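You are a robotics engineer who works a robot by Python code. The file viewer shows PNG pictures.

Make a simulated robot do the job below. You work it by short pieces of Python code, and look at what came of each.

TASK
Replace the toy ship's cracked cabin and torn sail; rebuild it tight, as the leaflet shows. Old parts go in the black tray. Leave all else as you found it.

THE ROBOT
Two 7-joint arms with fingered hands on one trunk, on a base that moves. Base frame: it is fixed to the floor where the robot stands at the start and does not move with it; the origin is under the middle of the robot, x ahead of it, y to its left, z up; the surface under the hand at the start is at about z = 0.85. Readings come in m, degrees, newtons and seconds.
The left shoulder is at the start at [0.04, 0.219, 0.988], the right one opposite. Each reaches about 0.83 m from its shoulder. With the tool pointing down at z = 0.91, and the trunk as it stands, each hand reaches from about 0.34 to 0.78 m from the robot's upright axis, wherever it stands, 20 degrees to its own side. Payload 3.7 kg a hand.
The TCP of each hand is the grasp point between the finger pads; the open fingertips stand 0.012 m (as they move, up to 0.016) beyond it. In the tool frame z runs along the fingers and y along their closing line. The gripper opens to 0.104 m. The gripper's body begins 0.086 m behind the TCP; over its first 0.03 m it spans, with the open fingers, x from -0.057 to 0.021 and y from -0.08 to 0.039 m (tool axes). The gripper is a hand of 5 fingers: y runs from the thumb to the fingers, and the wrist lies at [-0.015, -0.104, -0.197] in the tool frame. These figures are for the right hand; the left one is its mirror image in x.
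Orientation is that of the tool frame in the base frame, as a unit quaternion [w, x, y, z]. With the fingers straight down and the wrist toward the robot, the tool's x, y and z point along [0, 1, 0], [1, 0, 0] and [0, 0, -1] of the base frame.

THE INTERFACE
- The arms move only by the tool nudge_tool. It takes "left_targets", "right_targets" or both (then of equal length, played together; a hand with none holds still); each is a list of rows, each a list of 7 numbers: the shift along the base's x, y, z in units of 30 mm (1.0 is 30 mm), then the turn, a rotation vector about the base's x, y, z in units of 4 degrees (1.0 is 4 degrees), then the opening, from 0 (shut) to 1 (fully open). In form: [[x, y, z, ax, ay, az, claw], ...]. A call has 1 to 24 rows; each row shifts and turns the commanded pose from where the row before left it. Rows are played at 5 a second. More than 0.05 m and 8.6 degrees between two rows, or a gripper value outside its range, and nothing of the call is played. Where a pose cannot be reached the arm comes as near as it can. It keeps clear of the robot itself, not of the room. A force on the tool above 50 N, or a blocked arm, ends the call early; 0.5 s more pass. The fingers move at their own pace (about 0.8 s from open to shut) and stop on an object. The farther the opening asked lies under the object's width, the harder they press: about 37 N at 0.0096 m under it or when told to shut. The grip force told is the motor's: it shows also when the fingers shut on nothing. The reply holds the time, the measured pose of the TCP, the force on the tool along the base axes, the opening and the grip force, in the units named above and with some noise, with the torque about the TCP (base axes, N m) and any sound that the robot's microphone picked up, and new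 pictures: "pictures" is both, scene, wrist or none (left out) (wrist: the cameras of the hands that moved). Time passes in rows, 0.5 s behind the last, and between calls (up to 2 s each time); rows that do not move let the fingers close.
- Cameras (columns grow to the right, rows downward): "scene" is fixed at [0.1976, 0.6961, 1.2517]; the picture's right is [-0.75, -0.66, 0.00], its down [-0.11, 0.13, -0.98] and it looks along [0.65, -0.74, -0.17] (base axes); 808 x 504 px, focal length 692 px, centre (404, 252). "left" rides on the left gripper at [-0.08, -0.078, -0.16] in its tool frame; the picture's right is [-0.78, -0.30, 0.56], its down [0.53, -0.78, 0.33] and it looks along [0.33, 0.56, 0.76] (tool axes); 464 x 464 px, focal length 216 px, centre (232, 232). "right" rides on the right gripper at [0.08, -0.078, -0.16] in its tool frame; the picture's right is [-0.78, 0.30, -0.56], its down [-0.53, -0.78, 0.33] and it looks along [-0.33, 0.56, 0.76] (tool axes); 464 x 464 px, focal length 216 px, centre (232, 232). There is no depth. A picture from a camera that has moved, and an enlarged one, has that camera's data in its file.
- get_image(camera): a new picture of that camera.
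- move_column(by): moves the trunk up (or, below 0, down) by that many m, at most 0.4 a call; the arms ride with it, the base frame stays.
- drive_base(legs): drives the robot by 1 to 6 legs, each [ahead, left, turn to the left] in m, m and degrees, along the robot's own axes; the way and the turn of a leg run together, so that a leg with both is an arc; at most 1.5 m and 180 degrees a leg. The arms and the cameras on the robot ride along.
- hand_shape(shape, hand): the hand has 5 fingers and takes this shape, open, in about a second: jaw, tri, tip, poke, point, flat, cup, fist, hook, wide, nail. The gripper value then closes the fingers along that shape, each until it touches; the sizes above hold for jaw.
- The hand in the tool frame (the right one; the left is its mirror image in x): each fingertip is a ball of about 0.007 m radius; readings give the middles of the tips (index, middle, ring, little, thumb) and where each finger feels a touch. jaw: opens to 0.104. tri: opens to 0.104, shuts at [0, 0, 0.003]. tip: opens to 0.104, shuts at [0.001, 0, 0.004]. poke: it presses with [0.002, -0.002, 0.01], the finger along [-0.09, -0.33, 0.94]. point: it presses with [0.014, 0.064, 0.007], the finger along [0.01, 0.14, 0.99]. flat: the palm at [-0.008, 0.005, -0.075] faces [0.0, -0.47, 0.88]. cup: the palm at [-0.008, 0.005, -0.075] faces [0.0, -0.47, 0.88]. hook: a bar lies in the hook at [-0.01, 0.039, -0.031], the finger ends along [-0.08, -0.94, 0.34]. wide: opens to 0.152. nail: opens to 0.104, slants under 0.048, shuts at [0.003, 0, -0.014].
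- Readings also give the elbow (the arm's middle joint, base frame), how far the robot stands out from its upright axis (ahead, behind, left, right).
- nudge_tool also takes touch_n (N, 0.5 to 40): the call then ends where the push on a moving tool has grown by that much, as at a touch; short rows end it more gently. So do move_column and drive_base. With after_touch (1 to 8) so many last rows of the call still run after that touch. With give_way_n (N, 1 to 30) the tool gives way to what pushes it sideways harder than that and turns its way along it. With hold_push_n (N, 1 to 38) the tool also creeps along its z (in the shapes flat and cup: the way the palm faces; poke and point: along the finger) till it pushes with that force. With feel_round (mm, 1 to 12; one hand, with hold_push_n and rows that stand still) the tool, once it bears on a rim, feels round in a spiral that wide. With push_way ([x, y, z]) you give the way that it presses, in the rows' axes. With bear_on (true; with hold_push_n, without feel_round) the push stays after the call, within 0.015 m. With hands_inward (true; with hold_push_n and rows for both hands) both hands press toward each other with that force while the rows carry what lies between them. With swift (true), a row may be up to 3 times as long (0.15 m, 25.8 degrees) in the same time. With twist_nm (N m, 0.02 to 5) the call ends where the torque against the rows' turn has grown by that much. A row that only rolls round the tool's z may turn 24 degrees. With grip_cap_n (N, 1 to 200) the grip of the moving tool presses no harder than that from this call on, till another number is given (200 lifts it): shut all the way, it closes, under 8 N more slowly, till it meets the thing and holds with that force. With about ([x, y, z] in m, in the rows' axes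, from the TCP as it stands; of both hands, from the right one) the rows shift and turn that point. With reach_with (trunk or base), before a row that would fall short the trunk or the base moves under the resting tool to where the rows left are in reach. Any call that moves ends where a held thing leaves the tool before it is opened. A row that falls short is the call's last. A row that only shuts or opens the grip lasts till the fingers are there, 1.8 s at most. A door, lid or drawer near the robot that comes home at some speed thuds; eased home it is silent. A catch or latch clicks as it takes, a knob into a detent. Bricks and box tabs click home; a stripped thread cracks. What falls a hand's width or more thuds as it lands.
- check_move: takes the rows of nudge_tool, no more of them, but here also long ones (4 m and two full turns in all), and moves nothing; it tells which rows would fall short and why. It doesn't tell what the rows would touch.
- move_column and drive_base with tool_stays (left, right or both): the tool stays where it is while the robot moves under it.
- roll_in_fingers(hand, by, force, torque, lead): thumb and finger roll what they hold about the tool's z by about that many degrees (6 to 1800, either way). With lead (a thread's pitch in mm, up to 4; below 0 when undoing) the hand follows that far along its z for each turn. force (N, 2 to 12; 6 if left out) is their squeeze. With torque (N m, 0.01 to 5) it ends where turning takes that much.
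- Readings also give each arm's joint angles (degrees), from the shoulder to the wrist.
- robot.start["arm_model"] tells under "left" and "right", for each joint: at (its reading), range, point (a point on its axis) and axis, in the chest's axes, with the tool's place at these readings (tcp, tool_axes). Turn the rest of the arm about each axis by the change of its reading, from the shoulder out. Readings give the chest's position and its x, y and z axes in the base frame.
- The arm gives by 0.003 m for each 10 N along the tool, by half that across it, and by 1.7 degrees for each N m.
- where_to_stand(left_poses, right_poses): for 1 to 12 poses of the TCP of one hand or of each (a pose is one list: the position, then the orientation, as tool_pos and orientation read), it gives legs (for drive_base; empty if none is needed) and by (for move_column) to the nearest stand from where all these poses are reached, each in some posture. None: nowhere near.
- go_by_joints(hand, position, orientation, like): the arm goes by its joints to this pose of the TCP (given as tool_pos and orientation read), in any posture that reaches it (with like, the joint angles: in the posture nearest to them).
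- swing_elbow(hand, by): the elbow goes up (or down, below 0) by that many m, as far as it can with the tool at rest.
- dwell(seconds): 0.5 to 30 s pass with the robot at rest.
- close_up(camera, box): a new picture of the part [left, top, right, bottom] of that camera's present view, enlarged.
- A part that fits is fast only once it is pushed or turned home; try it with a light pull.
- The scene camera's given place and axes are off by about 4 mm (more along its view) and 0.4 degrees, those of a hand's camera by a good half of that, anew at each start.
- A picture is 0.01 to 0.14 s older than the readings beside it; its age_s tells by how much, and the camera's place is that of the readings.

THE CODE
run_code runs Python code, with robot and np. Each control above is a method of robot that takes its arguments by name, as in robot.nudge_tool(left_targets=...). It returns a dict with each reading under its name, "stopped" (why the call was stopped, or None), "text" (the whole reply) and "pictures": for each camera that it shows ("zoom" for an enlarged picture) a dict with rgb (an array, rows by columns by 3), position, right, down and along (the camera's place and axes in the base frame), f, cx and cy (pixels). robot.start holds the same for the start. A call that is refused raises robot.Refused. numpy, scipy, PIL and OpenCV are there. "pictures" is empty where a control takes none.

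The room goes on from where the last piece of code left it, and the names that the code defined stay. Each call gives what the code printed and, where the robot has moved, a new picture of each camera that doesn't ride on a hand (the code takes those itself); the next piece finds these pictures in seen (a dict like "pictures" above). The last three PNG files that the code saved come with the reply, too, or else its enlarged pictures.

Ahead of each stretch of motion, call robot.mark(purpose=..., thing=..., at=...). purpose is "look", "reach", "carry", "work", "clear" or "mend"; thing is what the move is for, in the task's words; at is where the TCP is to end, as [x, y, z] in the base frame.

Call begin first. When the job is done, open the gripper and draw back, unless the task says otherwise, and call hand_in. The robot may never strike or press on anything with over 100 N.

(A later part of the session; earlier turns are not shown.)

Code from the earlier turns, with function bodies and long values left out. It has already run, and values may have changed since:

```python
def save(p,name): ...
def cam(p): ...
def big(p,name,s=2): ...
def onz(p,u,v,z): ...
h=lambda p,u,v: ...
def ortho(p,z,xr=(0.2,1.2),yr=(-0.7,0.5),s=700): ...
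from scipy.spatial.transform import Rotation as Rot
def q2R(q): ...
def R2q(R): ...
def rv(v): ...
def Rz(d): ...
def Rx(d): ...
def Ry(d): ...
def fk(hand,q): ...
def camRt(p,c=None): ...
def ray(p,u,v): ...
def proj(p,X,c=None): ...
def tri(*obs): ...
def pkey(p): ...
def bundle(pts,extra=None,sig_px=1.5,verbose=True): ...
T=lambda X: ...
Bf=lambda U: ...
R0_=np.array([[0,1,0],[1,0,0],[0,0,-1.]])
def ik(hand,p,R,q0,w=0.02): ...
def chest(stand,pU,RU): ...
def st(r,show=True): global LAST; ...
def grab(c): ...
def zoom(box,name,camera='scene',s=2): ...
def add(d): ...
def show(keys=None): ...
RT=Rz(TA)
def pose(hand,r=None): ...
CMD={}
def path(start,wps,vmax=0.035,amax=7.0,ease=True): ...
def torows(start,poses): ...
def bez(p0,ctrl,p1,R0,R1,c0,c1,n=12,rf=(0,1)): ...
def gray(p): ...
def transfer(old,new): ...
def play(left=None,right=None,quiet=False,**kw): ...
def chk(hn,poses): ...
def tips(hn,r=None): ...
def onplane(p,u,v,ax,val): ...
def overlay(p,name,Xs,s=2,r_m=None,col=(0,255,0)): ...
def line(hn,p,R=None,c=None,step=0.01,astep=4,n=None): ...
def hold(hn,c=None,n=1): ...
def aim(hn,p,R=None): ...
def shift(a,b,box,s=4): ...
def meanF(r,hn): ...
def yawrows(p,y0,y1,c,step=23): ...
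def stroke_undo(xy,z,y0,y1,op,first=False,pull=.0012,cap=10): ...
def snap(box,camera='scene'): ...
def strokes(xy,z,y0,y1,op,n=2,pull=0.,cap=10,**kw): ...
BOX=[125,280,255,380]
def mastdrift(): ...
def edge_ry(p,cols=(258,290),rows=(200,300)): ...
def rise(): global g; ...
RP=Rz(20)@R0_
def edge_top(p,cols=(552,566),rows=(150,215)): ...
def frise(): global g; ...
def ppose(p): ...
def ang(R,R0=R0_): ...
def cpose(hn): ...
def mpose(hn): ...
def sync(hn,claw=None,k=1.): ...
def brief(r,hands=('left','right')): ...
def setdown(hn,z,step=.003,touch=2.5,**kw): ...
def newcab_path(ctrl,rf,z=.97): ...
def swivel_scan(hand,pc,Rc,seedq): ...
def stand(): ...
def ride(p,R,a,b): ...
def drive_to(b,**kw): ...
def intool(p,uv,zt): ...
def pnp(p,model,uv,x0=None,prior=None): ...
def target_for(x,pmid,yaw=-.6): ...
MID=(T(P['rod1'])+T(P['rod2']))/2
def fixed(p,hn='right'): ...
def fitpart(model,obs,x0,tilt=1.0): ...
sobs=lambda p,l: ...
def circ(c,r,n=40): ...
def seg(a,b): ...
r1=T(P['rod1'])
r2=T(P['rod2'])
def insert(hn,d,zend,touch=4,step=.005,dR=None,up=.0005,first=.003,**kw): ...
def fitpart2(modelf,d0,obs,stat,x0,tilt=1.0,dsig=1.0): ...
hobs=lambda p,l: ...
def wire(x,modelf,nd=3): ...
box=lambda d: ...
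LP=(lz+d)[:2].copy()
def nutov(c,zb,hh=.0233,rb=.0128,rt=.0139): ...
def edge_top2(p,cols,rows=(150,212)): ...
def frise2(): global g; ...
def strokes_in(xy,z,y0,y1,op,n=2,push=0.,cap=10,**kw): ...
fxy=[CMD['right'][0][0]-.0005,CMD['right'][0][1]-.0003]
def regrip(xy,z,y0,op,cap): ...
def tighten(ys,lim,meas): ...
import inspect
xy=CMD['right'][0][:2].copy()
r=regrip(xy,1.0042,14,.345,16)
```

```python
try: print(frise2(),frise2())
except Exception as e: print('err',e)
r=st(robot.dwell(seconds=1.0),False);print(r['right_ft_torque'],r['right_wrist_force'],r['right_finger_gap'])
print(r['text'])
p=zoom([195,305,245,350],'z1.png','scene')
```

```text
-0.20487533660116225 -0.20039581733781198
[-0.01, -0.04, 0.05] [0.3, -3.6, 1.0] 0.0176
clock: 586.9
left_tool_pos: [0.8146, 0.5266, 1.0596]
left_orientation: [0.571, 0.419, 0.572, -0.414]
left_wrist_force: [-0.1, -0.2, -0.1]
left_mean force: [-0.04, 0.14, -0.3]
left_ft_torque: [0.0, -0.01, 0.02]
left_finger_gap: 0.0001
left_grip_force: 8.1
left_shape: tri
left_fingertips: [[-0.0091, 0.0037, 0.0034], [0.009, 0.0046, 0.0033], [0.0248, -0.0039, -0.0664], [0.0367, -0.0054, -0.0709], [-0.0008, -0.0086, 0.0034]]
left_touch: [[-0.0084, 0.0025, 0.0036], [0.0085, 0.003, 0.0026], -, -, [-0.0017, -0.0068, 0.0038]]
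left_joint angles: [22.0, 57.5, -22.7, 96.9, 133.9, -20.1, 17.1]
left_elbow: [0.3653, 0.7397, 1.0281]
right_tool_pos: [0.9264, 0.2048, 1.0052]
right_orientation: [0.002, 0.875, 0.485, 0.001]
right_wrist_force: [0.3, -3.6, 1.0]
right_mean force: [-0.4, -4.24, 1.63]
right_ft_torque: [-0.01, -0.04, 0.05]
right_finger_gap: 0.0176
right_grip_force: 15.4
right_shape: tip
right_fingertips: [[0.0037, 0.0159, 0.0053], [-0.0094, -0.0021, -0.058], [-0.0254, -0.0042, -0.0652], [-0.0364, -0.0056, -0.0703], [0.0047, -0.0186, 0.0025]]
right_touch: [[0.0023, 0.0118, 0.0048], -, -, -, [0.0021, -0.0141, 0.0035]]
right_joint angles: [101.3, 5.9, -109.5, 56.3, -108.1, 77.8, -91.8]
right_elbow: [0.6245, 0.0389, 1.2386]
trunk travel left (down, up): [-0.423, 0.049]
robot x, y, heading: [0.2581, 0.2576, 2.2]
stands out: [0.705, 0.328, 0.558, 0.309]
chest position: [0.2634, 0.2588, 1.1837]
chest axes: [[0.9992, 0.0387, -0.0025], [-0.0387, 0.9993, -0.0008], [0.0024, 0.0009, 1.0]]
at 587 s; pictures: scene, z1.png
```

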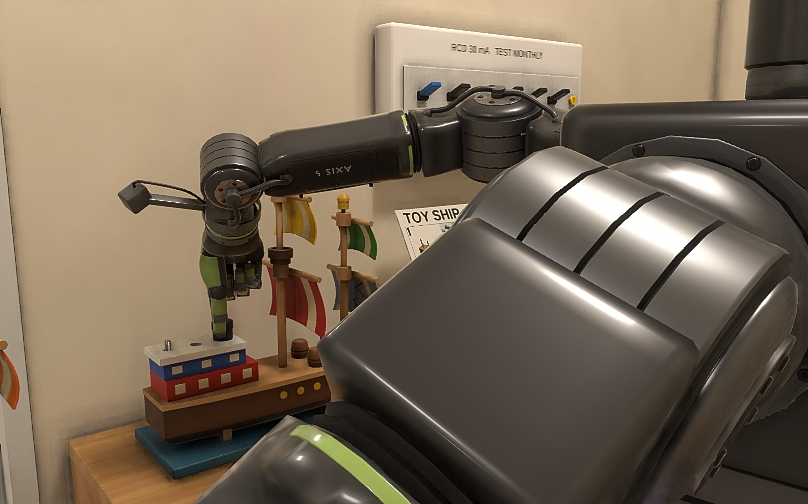

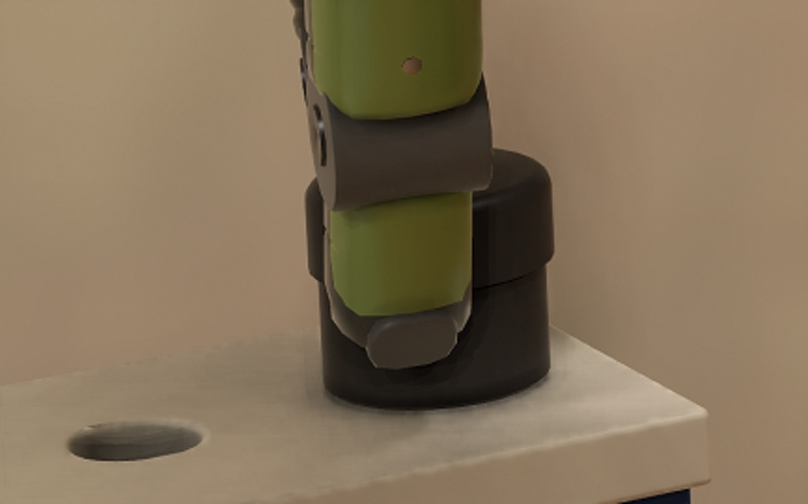

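```python
def mtq(hn='right',n=5):
    M=[];F=[]
    for i in range(n):
        r=st(robot.dwell(seconds=.5),False);M.append(RT.T@np.array(r[hn+'_ft_torque']));F.append(RT.T@np.array(r[hn+'_wrist_force']))
    return np.mean(M,0).round(3),np.std(M,0).round(3),np.mean(F,0).round(1)
print(mtq())
y,tq=tighten([-28],.10,lambda y: frise2())
print(mtq(),frise2())
```

```text
(array([ 0.006, -0.035, -0.024]), array([0.019, 0.034, 0.022]), array([6.4, 5.7, 0.2]))
-28 None Mz -0.01 [6.5 7.1 0.3] 0.0115 h 0.011 [-0.0006, 0.0, 0.0032] None []
(array([ 0.052, -0.054, -0.002]), array([0.018, 0.013, 0.019]), array([ 5.1,  7. , -0.3])) 0.0021518714262910884
at 593 s; pictures: scene, 519_zoom.png, 525_zoom.png
```

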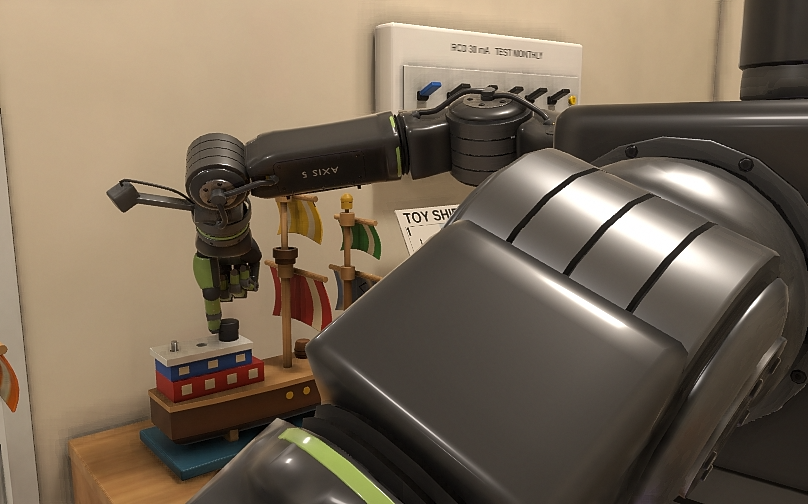

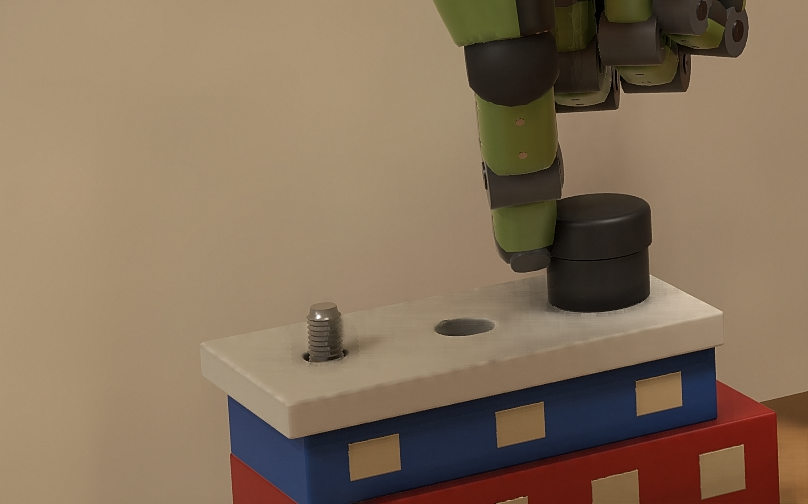

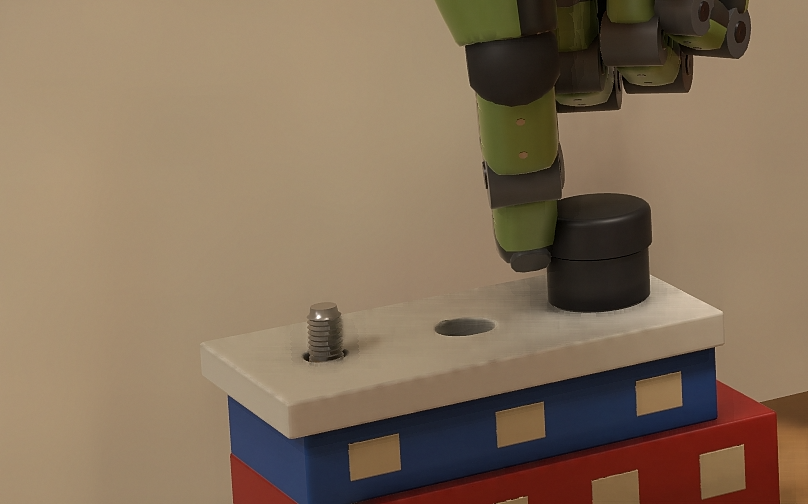

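```python
p0=CMD['right'][0].copy()
robot.mark(purpose='clear',thing='funnel',at=[float(x) for x in Bf(p0+[0,.003,0])])
r=play(None,[(p0+[0,.002,0],CMD['right'][1],.25),(p0+[0,.003,0],CMD['right'][1],.42),(p0+[0,.003,0],CMD['right'][1],.42)])
ps=zoom(BOX,'z1.png','scene')
pl=zoom([252,252,372,372],'z2.png','left')
pr=zoom([130,165,310,345],'z3.png','right')
```

```text
t=594.2 stopped=None
 right p=[0.8774 0.3688 1.0036] F=[ 0.7  0.3 -0.6] M=[0.01 0.01 0.  ] gap=0.0442 grip=0.0 q=[ 101    3 -109   51 -107   81  -89] dcmd=[ 1.5  1.6 -0.6] mm, [0.2 0.1 0.1] deg
  > left_touch: [[-0.0092, 0.0022, 0.0045], [0.0089, 0.0041, 0.0051], -, -, [0.0005, -0.0064, 0.0029]]
at 594 s; pictures: scene, z1.png, z2.png, z3.png
```

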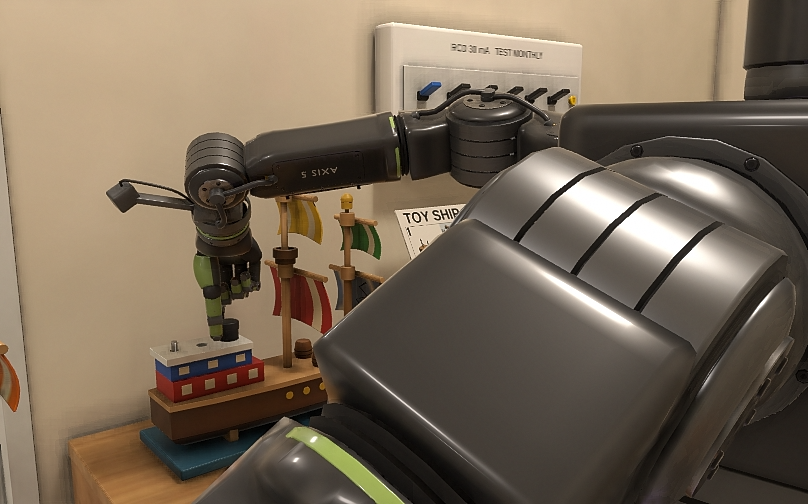

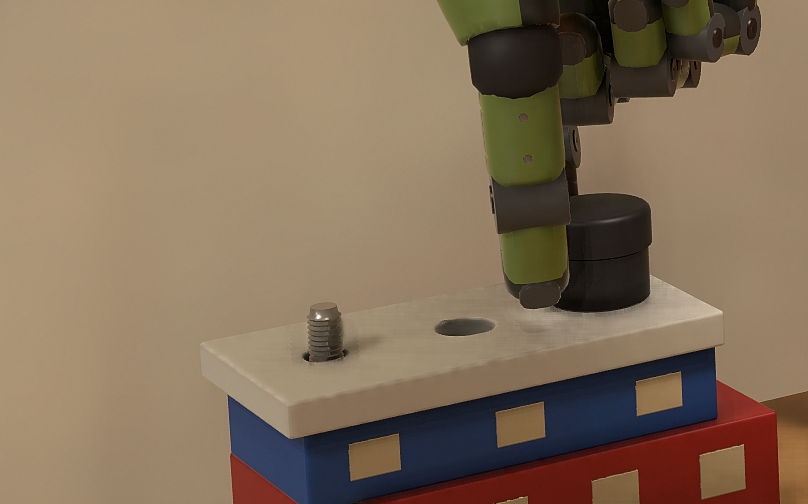

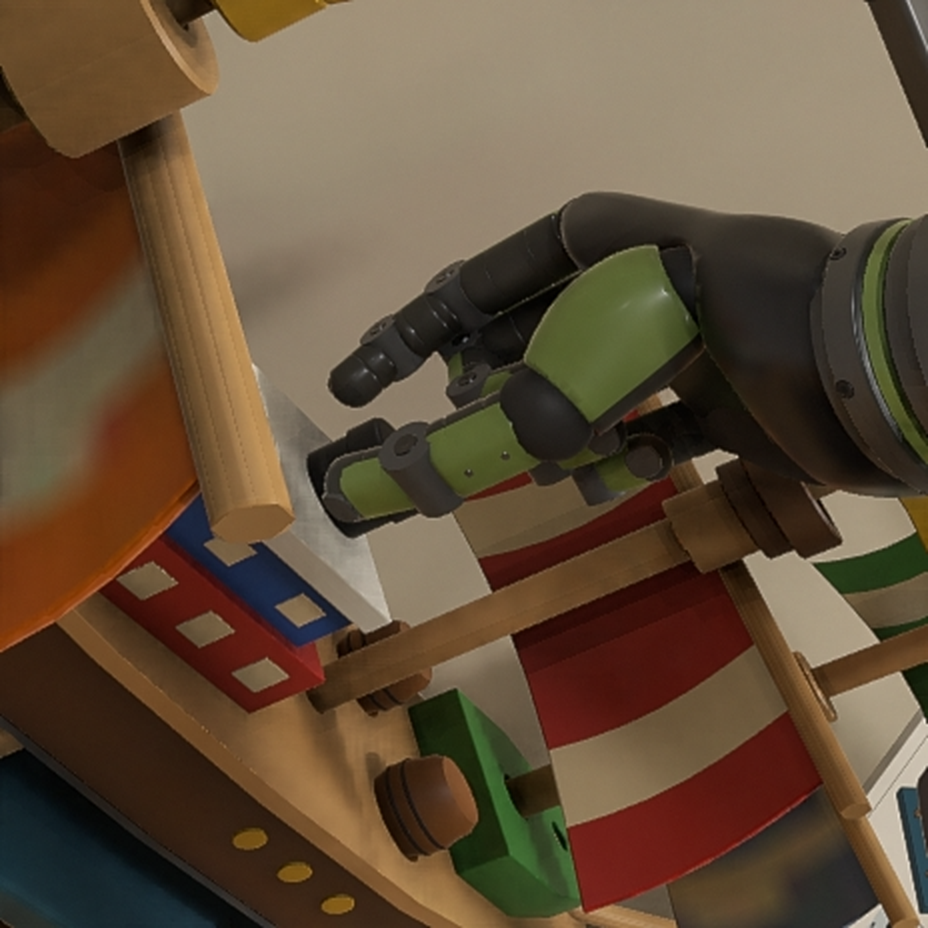

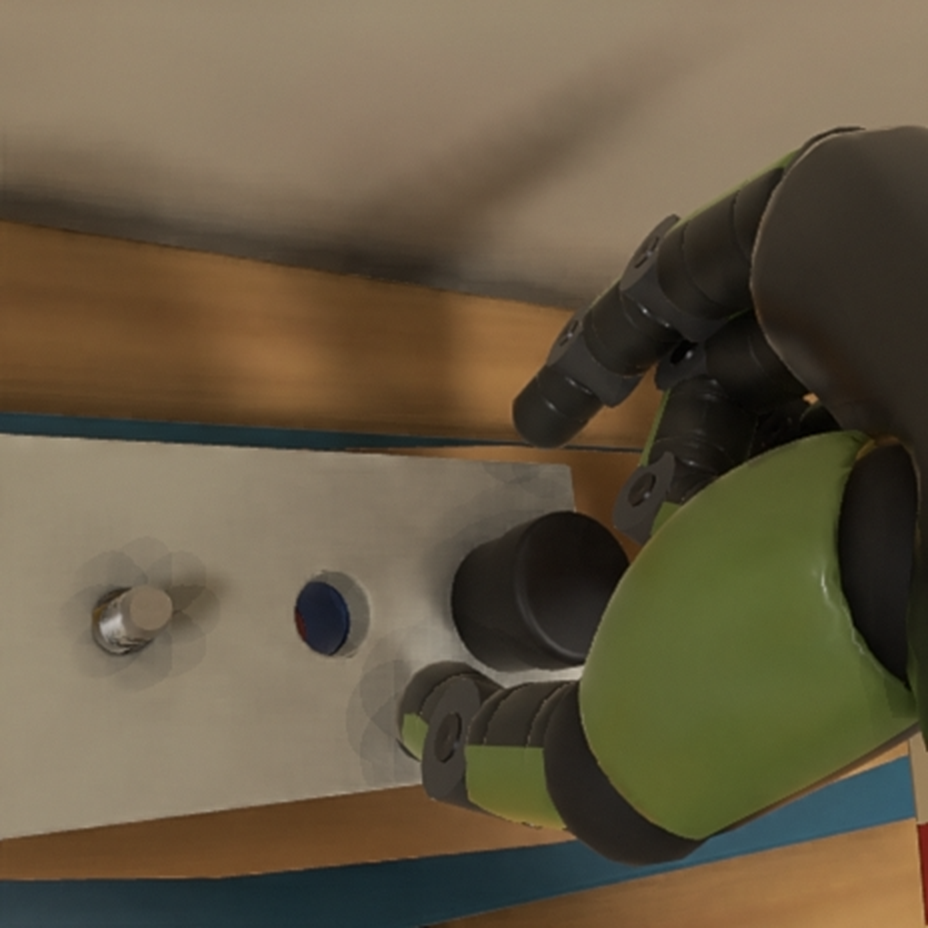

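```python
for nm,a,b,z in [('rod',(150,608),(324,306),.998),('hole',(332,614),(464,326),.9857),('funnel',(581,588),(603,204),1.009)]:
    X,e=tri(h(pr,*a),(ps,*b))
    print(nm,T(X).round(4),e,'right onz',T(onz(*h(pr,*a),z)).round(4),'scene onz',T(onz(ps,*b,z)).round(4))
print(r1,r2,MID,fxy)
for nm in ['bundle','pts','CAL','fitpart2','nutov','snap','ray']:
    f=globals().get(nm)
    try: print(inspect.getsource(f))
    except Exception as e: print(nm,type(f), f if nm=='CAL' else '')
```

```text
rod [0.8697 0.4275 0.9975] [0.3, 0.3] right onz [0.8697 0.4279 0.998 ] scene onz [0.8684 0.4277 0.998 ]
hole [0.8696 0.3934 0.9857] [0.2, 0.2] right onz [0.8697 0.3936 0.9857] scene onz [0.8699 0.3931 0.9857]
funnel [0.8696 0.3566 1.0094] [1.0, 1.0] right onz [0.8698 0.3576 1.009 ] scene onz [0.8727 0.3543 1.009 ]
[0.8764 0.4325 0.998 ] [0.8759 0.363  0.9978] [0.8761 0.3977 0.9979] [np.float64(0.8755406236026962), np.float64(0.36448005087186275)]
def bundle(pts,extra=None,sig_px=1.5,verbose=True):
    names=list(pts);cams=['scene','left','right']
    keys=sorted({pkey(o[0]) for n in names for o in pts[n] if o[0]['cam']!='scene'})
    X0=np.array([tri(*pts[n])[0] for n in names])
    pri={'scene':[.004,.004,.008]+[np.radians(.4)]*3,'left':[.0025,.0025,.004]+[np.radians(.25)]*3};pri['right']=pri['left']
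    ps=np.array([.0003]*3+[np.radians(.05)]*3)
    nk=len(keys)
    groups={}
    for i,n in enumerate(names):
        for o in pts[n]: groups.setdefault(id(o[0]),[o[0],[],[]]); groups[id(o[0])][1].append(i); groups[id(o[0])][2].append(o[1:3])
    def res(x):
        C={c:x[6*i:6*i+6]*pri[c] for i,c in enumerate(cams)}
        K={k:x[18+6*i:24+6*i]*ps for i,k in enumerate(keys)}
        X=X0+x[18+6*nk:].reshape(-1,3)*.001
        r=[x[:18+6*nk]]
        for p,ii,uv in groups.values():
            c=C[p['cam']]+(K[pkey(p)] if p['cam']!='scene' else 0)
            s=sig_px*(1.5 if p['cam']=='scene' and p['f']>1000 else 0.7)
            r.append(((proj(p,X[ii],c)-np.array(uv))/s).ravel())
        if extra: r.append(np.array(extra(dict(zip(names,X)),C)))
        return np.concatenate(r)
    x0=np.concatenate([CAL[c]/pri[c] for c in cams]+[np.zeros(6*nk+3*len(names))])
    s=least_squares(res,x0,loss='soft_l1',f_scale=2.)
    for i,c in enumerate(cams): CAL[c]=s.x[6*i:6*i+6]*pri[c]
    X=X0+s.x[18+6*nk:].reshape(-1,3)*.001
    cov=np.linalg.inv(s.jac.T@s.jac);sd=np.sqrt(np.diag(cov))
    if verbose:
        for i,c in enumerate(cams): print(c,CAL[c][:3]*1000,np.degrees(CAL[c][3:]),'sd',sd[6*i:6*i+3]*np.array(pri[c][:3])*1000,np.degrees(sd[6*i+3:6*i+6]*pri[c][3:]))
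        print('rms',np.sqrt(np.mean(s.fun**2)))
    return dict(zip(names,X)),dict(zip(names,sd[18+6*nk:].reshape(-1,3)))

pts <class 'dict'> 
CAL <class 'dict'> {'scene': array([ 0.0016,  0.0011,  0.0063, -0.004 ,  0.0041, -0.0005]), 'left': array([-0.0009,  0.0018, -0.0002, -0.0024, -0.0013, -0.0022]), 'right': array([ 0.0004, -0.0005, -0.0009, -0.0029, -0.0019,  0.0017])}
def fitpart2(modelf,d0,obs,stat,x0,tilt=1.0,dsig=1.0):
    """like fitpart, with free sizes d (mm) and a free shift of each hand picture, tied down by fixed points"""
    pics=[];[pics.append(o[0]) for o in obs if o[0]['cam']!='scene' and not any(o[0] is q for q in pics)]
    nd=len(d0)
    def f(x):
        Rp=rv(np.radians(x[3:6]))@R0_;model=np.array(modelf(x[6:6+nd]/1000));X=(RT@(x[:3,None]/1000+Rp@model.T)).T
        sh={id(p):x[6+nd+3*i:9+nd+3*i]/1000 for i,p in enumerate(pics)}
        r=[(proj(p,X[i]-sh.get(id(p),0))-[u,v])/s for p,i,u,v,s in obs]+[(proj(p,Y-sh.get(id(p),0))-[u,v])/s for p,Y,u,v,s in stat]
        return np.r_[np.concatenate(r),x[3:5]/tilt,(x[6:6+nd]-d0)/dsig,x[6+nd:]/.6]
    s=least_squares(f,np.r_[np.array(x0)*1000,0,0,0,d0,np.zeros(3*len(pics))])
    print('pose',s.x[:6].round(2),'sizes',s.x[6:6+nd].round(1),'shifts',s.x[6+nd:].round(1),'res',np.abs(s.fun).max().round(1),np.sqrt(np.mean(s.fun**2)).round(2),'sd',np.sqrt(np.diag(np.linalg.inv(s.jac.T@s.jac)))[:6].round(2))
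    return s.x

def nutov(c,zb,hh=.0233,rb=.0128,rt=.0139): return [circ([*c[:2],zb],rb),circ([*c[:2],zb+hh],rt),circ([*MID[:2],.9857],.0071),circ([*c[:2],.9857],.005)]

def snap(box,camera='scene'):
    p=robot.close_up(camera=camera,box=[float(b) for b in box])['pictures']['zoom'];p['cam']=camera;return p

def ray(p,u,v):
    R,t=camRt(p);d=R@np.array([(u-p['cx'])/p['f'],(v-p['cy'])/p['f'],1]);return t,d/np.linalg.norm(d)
at 594 s; pictures: none, as the robot has not moved
```

```python
r1_old=r1.copy();MID_old=MID.copy()
r1=np.array([.8697,.4277,.998]);MID=np.array([.8697,.3934,.998]);r2=np.array([.8697,.3585,.998])
print(LP,T(np.array(pl['position'])))
c=CMD['right']
A=np.array([LP[0],LP[1],.915])
w=path(tuple(c),[([.876,.376,1.03],Rz(-24)@R0_,.42),([.86,.41,1.045],Rz(-10)@R0_,.42),([.76,.46,1.03],Rz(10)@R0_,.40),([.66,.468,.97],RP,.38),(A,RP,.38)])
if chk('right',w):
    robot.mark(purpose='reach',thing='lantern',at=[float(x) for x in Bf([LP[0],LP[1],.871])])
    r=play(None,w)
    pr=zoom([130,165,310,345],'z3.png','right')
    overlay(pr,'z3.png',[Bf(x) if np.ndim(x)==1 else x for x in [[LP[0],LP[1],.853]]]+[circ([LP[0],LP[1],.853],.0125),circ([LP[0],LP[1],.885],.005)])
```

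```text
[0.6337 0.4679] [0.5664 0.7655 1.1413]
right 14 rows: every row is in reach
t=598.1 stopped=None
 right p=[0.6347 0.4692 0.9155] F=[ 0.  -0.2  0.9] M=[0.02 0.03 0.02] gap=0.0394 grip=0.1 q=[ 100    4 -113  103 -125   70  -76] dcmd=[1.  1.3 0.5] mm, [-0.1  0.2 -0.1] deg
  > left_touch: [[-0.009, 0.0021, 0.0046], [0.0091, 0.0035, 0.0042], -, -, [0.0006, -0.0065, 0.0034]]
at 598 s; pictures: scene, z3.png
```

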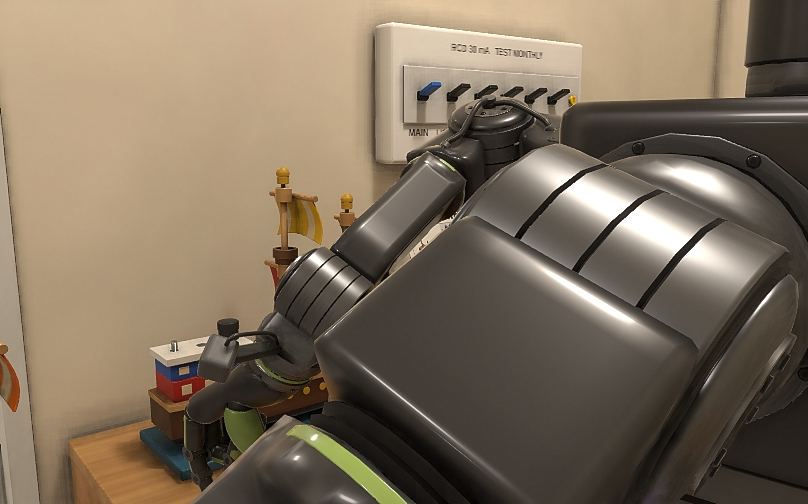

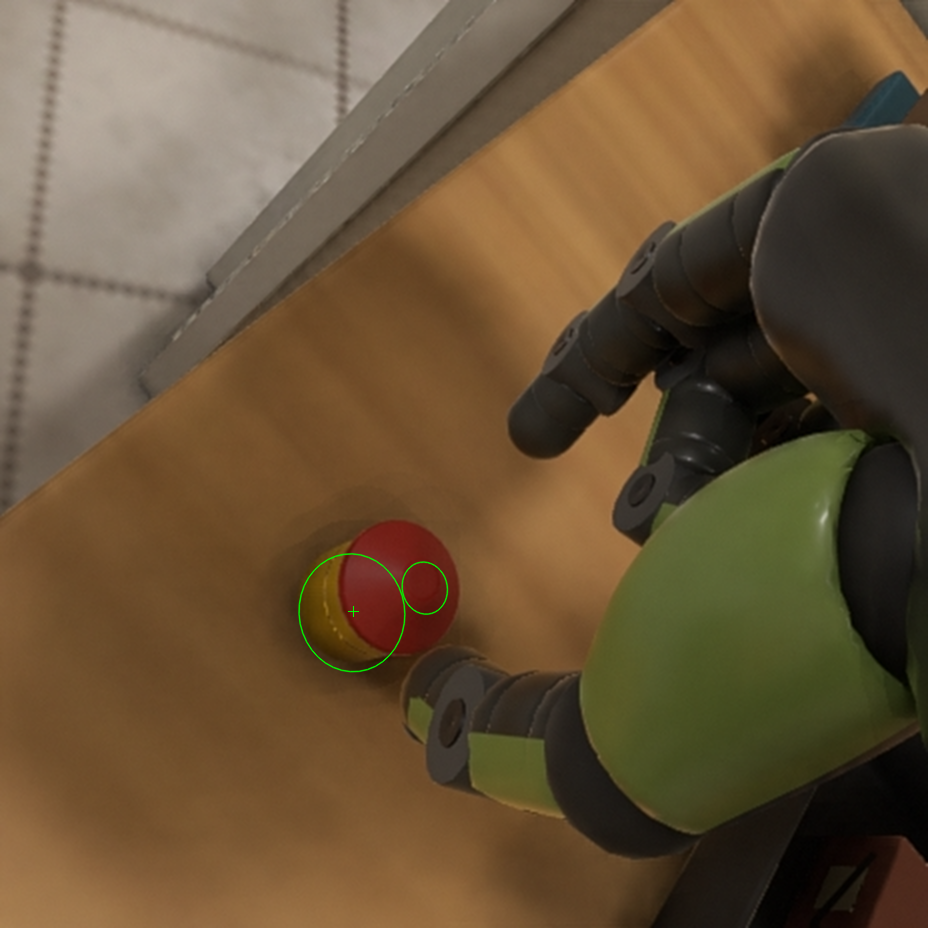

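```python
pr2=zoom([175,255,235,315],'z3.png','right')
print(T(onz(*h(pr,427,583),.885)))
c0=T(onz(*h(pr,427,583),.885))
overlay(pr2,'z3.png',[circ([c0[0],c0[1],.853],.0125),circ([c0[0],c0[1],.885],.003),circ([c0[0],c0[1],.875],.0135)])
```

```text
[0.6347 0.4683 0.885 ]
at 598 s; pictures: z3.png
```

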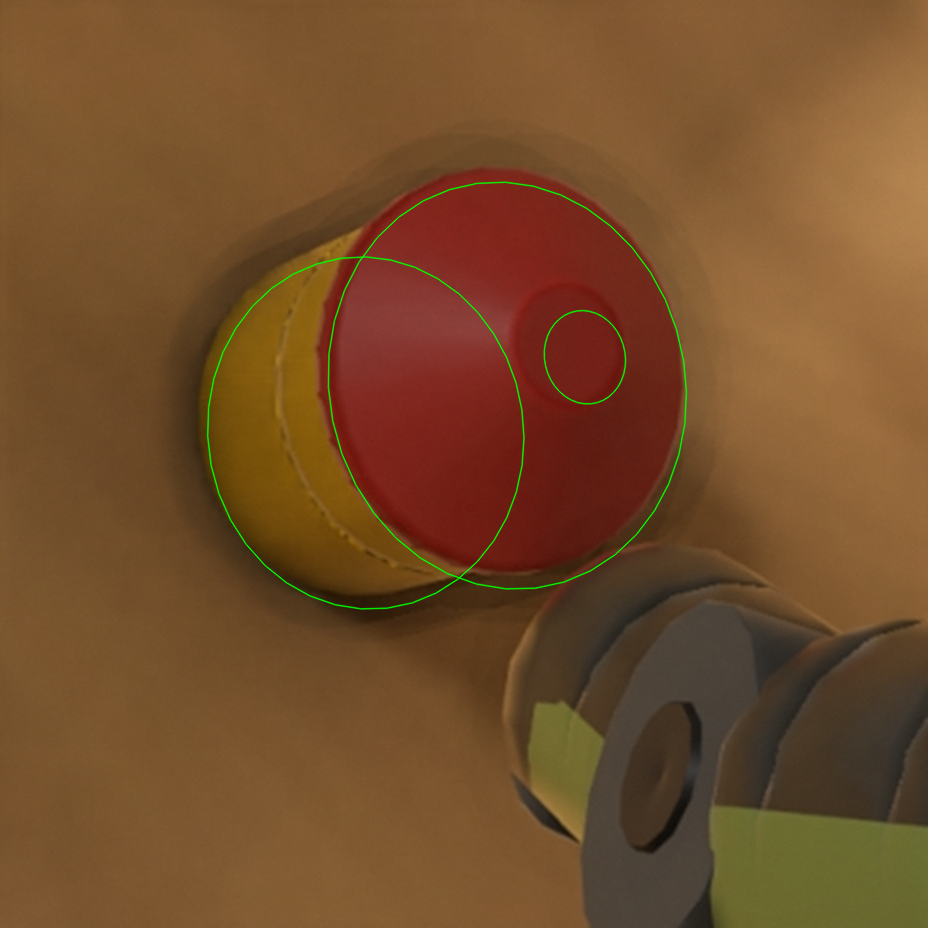

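```python
c0=T(onz(*h(pr2,502,371),.875));pm=mpose('right')[0];print(c0,c0-pm)
G=CMD['right'][0].copy();G[:2]+=(c0-pm)[:2];G[2]=.8708
G[:2]+=(RP@np.array([-.0003,.0008,0]))[:2]
print(G)
w=path(tuple(CMD['right']),[([G[0],G[1],.895],RP,.37),(G,RP,.36)],vmax=.02)+[(G,RP,.36),(G,RP,0.)]
r=play(None,w,grip_cap_n=10)
print(r['right_touch'],r['right_fingertips'])
pr2=zoom([170,195,310,335],'z3.png','right')
```

```text
[0.6346 0.4693 0.875 ] [-0.0001  0.0001 -0.0405]
[0.6345 0.468  0.8708]
t=600.6 stopped=None
 right p=[0.6357 0.468  0.8715] F=[ 0.4 -0.1  0.9] M=[-0.01 -0.    0.03] gap=0.0218 grip=9.8 q=[  95    3 -117  101 -130   68  -74] dcmd=[1.2 0.  0.7] mm, [-0.1  0.1 -0.2] deg
  > left_mean force: [0.05, -0.21, -0.12]
  > left_touch: [[-0.0091, 0.0017, 0.0044], [0.009, 0.0027, 0.0037], -, -, [-0.0002, -0.0059, 0.004]]
  > right_mean force: [-0.13, 0.0, -0.03]
  > right_touch: [[-0.0006, 0.0111, 0.0029], -, -, -, [-0.0007, -0.0137, 0.002]]
[[-0.0006, 0.0111, 0.0029], None, None, None, [-0.0007, -0.0137, 0.002]] [[-0.0002, 0.016, 0.004], [-0.0089, -0.0041, -0.0505], [-0.0255, -0.0063, -0.0601], [-0.0357, -0.0084, -0.0663], [-0.0003, -0.0187, 0.0018]]
at 601 s; pictures: scene, z3.png
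```

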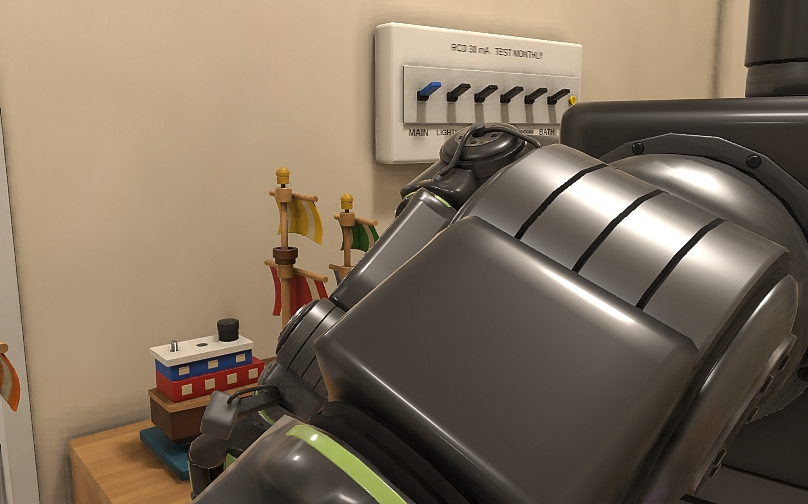

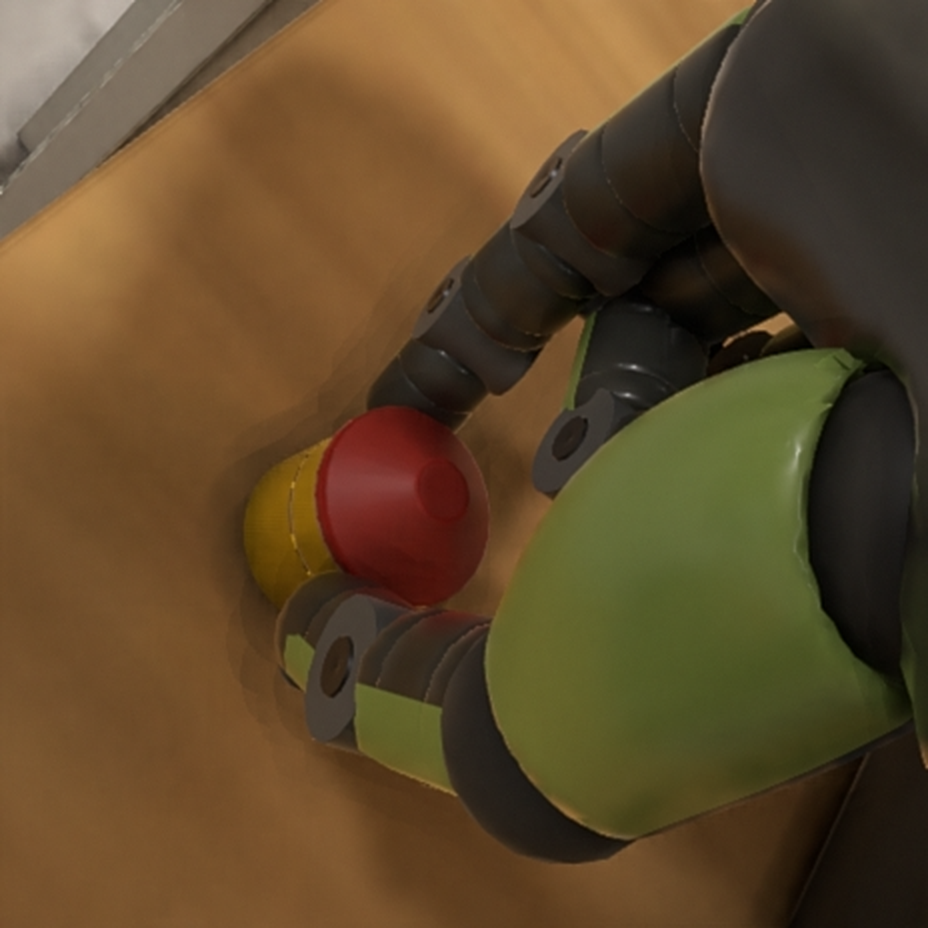

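```python
LREF=pr2
c=CMD['right'];R38=Rz(38)@R0_
off=R38@np.array([-.0003,-.0008,0])
A=np.array([r1[0]-off[0]-.0008,r1[1]-off[1]-.0005,1.0215])
w=path(tuple(c),[([c[0][0],c[0][1],.895],RP,0.),([.66,.468,.97],RP,0.),([.76,.455,1.035],Rz(28)@R0_,0.),([.85,.432,1.038],R38,0.),(A,R38,0.)],vmax=.032)
if chk('right',w):
    robot.mark(purpose='carry',thing='lantern',at=[float(x) for x in Bf([r1[0],r1[1],1.007])])
    r=play(None,w+hold('right',n=2))
    print(r['right_touch'])
    pr=zoom([170,195,310,335],'z3.png','right');ps=zoom(BOX,'z1.png');pl=zoom([262,272,342,352],'z2.png','left')
```

```text
right 13 rows: every row is in reach
Traceback (most recent call last):
  File "code107", line 9, in <module>
    r=play(None,w+hold('right',n=2))
  File "code20", line 12, in play
    r=st(robot.nudge_tool(**{k:v[i:i+24] for k,v in rows.items()},pictures='none',**kw),False)
         ~~~~~~~~~~~~~~~~^^^^^^^^^^^^^^^^^^^^^^^^^^^^^^^^^^^^^^^^^^^^^^^^^^^^^^^^^^^^^^
Refused: row 14 steps farther than a row can; nothing moved
at 601 s; pictures: scene
```

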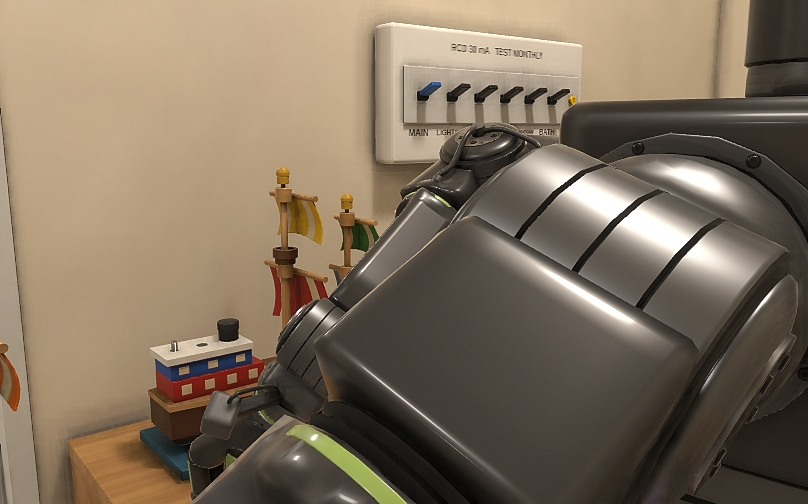

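```python
print(CMD['right'][0])
assert CMD['right'][0][2]<.88
r=play(None,w+[w[-1]])
print(r['right_touch'])
pr=zoom([170,195,310,335],'z3.png','right');ps=zoom(BOX,'z1.png');pl=zoom([262,272,342,352],'z2.png','left')
```

```text
[0.6345 0.468  0.8708]
t=603.7 stopped=None
 right p=[0.8701 0.4281 1.0207] F=[-0.1 -0.   0. ] M=[-0.01 -0.   -0.01] gap=0.0210 grip=9.9 q=[  98   11  -99   55  -92   53 -158] dcmd=[ 0.8  0.2 -0.8] mm, [-0.2  0.  -0.1] deg
  > left_touch: [[-0.0079, 0.0026, 0.0043], [0.0092, 0.0032, 0.004], -, -, [-0.0008, -0.0062, 0.0037]]
  > right_touch: [[-0.0002, 0.0108, 0.0031], -, -, -, [-0.0012, -0.0139, 0.0012]]
[[-0.0002, 0.0108, 0.0031], None, None, None, [-0.0012, -0.0139, 0.0012]]
at 604 s; pictures: scene, z3.png, z1.png, z2.png
```

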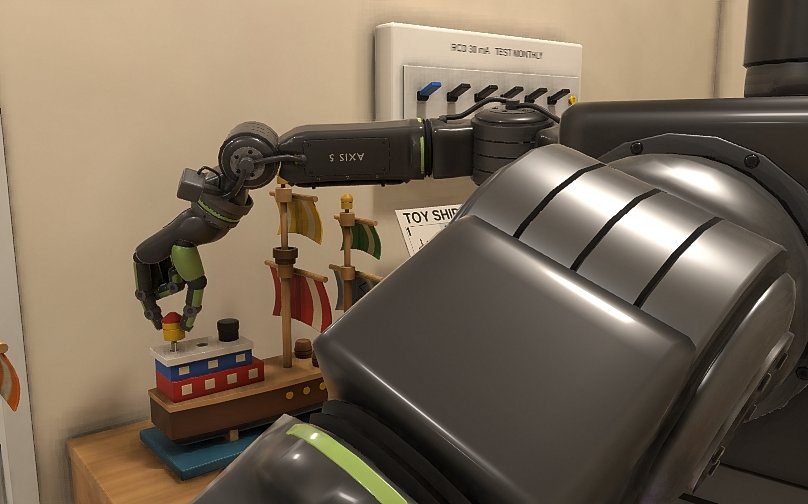

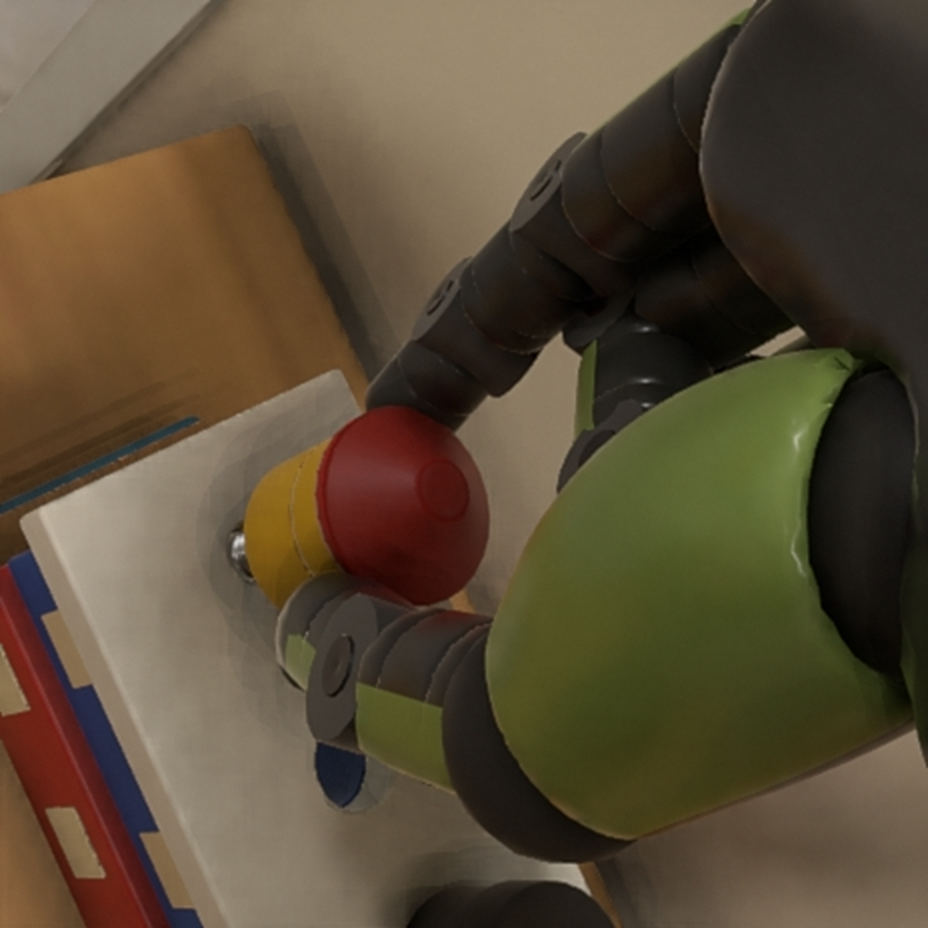

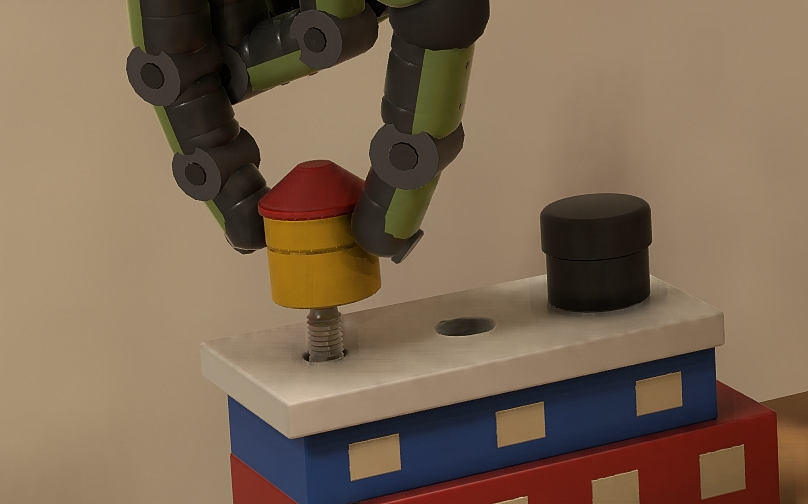

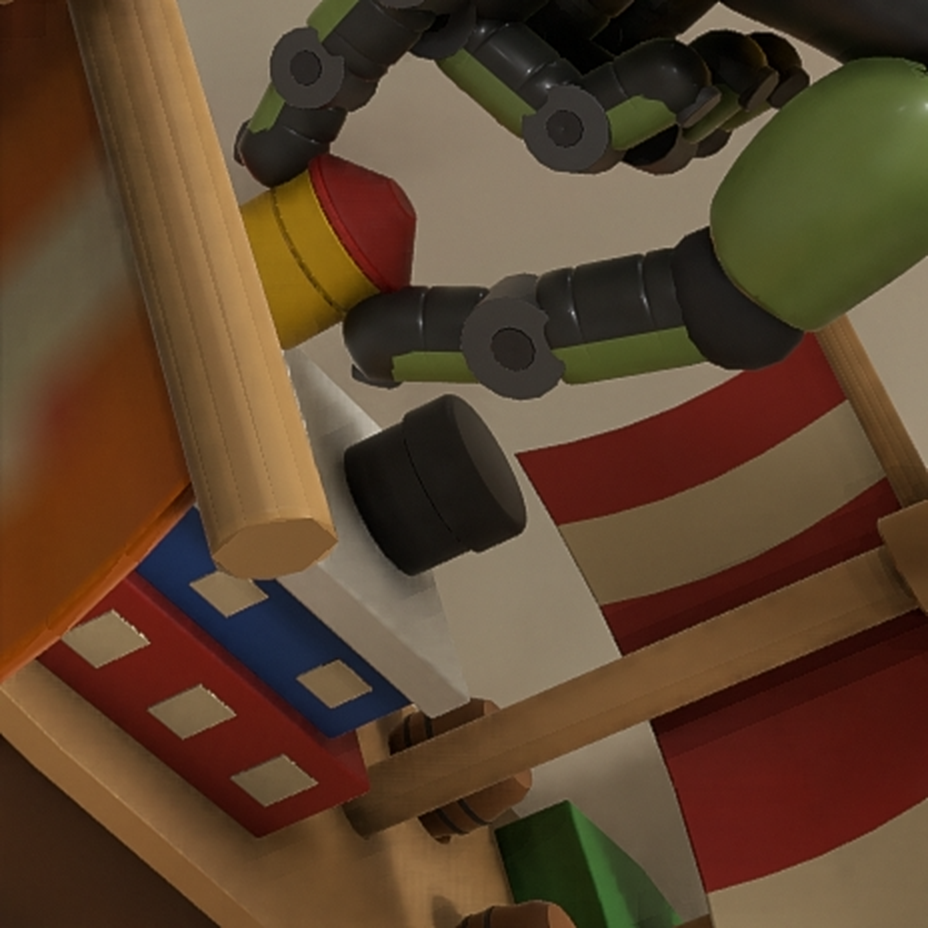

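```python
X,e=tri(h(pr,443,489),(ps,314,163),h(pl,404,207));print('top',T(X).round(4),e)
X2,e=tri(h(pr,443,489),(ps,314,163));print('top',T(X2).round(4),e)
def circt(c,r,tilt=(0,0),dz=0,n=48):
    Rt=rv(np.radians([tilt[0],tilt[1],0]));a=np.linspace(0,2*np.pi,n+1)
    return np.array([Bf(np.array(c)+Rt@np.array([r*np.cos(t),r*np.sin(t),dz])) for t in a])
def lanov(b,tilt): return [circt(b,.0125,tilt),circt(b,.0135,tilt,.0215),circt(b,.004,tilt,.032),circ([*r1[:2],.998],.003),circ([*r1[:2],.9857],.005),circ([*MID[:2],.9857],.0071)]
b=[.8697,.4272,1.0025]
overlay(pr,'z3.png',lanov(b,(0,0)));overlay(ps,'z1.png',lanov(b,(0,0)),s=1);overlay(pl,'z2.png',lanov(b,(0,0)))
```

```text
top [0.8712 0.4275 1.0318] [0.3, 0.7, 0.5]
top [0.8705 0.4276 1.0326] [0.3, 0.3]
at 604 s; pictures: z3.png, z1.png, z2.png
```

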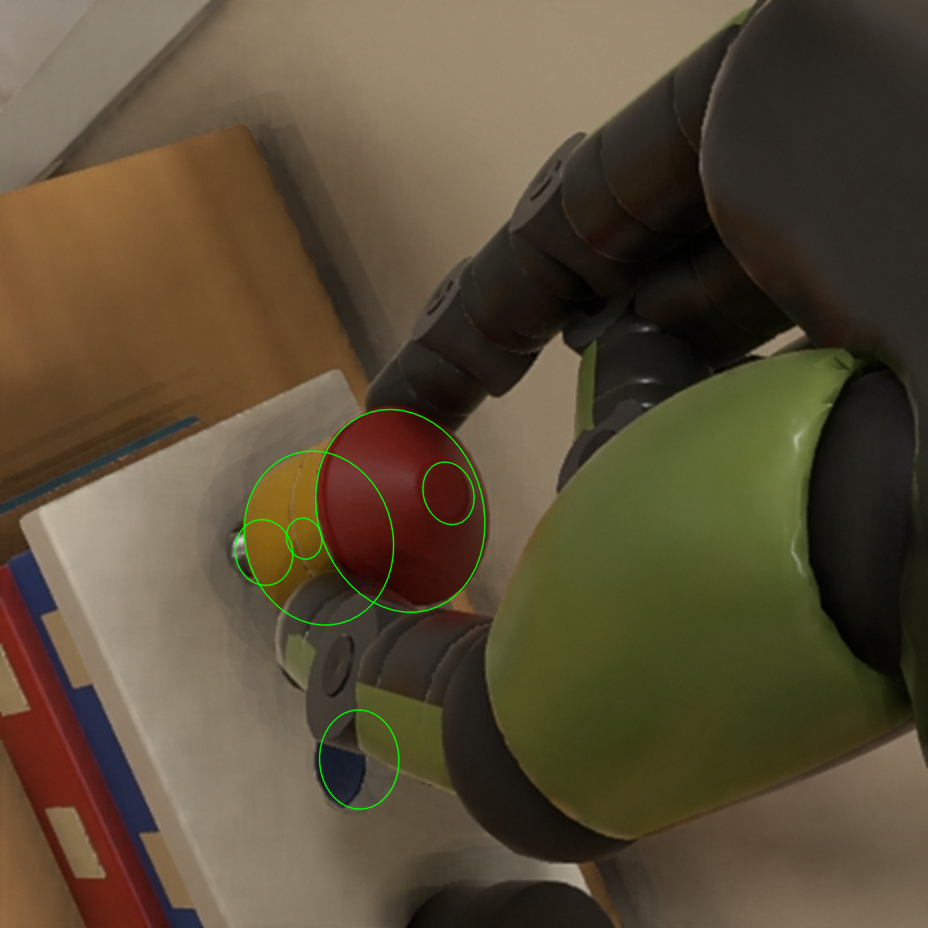

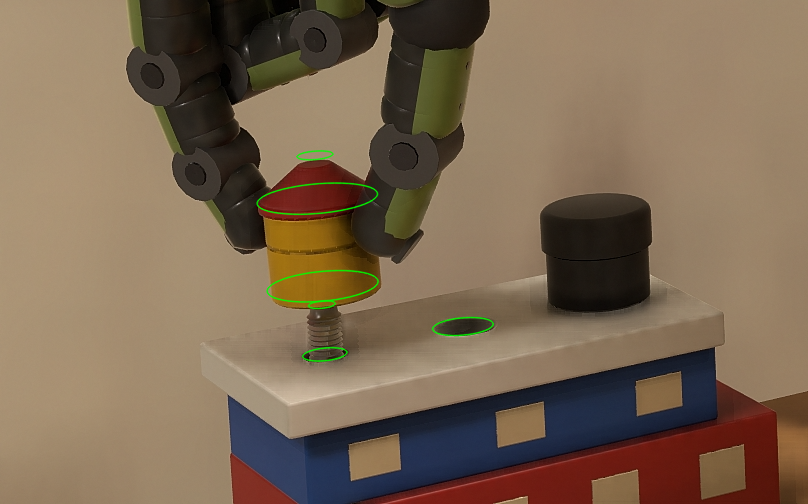

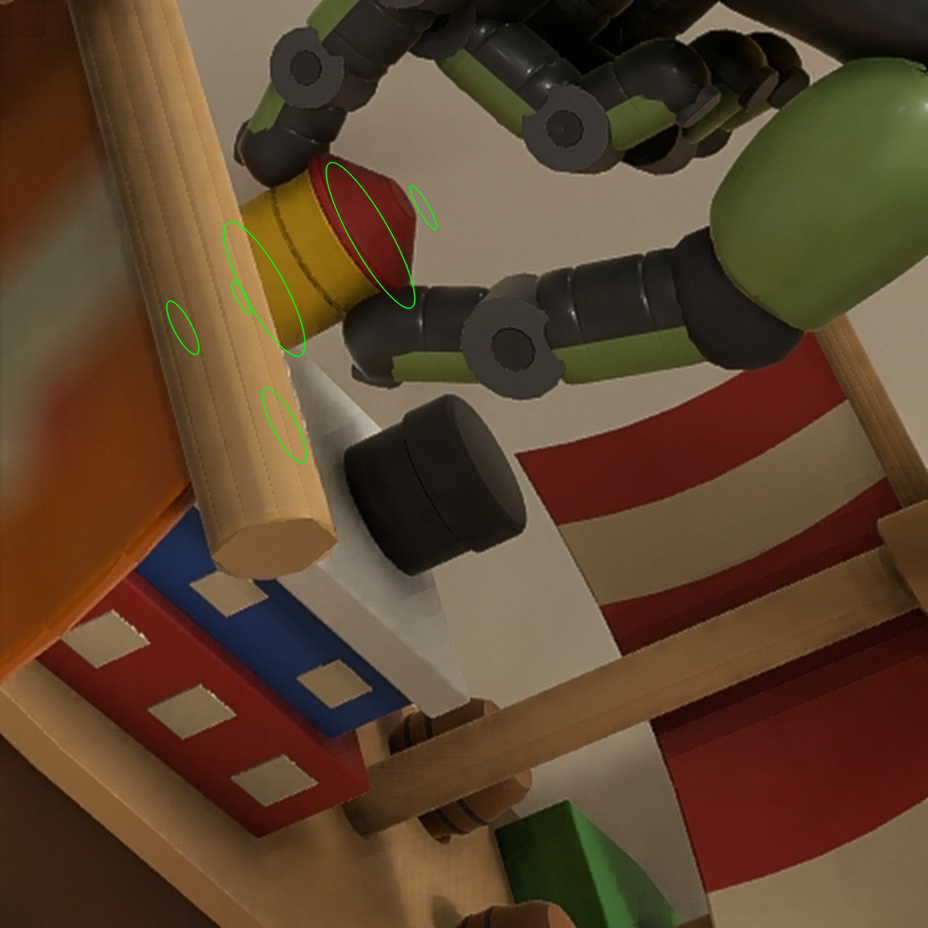

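```python
r=insert('right',(-.0016,.0009),1.0065,touch=3,step=.003,up=0.,first=.002)
print(r['right_touch'],CMD['right'][0])
pr=zoom([170,195,310,335],'z3.png','right');ps=zoom(BOX,'z1.png')
```

```text
t=606.0 stopped=stopped in row 8 (right hand): the force on the tool changed by as much as was asked; the 
 right p=[0.8687 0.4289 1.0093] F=[0.3 1.4 1.6] M=[ 0.05 -0.04 -0.03] gap=0.0207 grip=10.2 q=[  97   11 -100   56  -94   52 -156] dcmd=[0.9 0.1 2.8] mm, [-0.  -0.2 -0.3] deg
  > left_touch: [[-0.0086, 0.0024, 0.0039], [0.0095, 0.003, 0.0039], -, -, [0.0004, -0.0059, 0.0031]]
  > right_touch: [[-0.0005, 0.0104, 0.0039], -, -, -, [-0.0008, -0.0137, 0.0007]]
[[-0.0005, 0.0104, 0.0039], None, None, None, [-0.0008, -0.0137, 0.0007]] [0.8677 0.4288 1.0093]
at 606 s; pictures: scene, z3.png, z1.png
```

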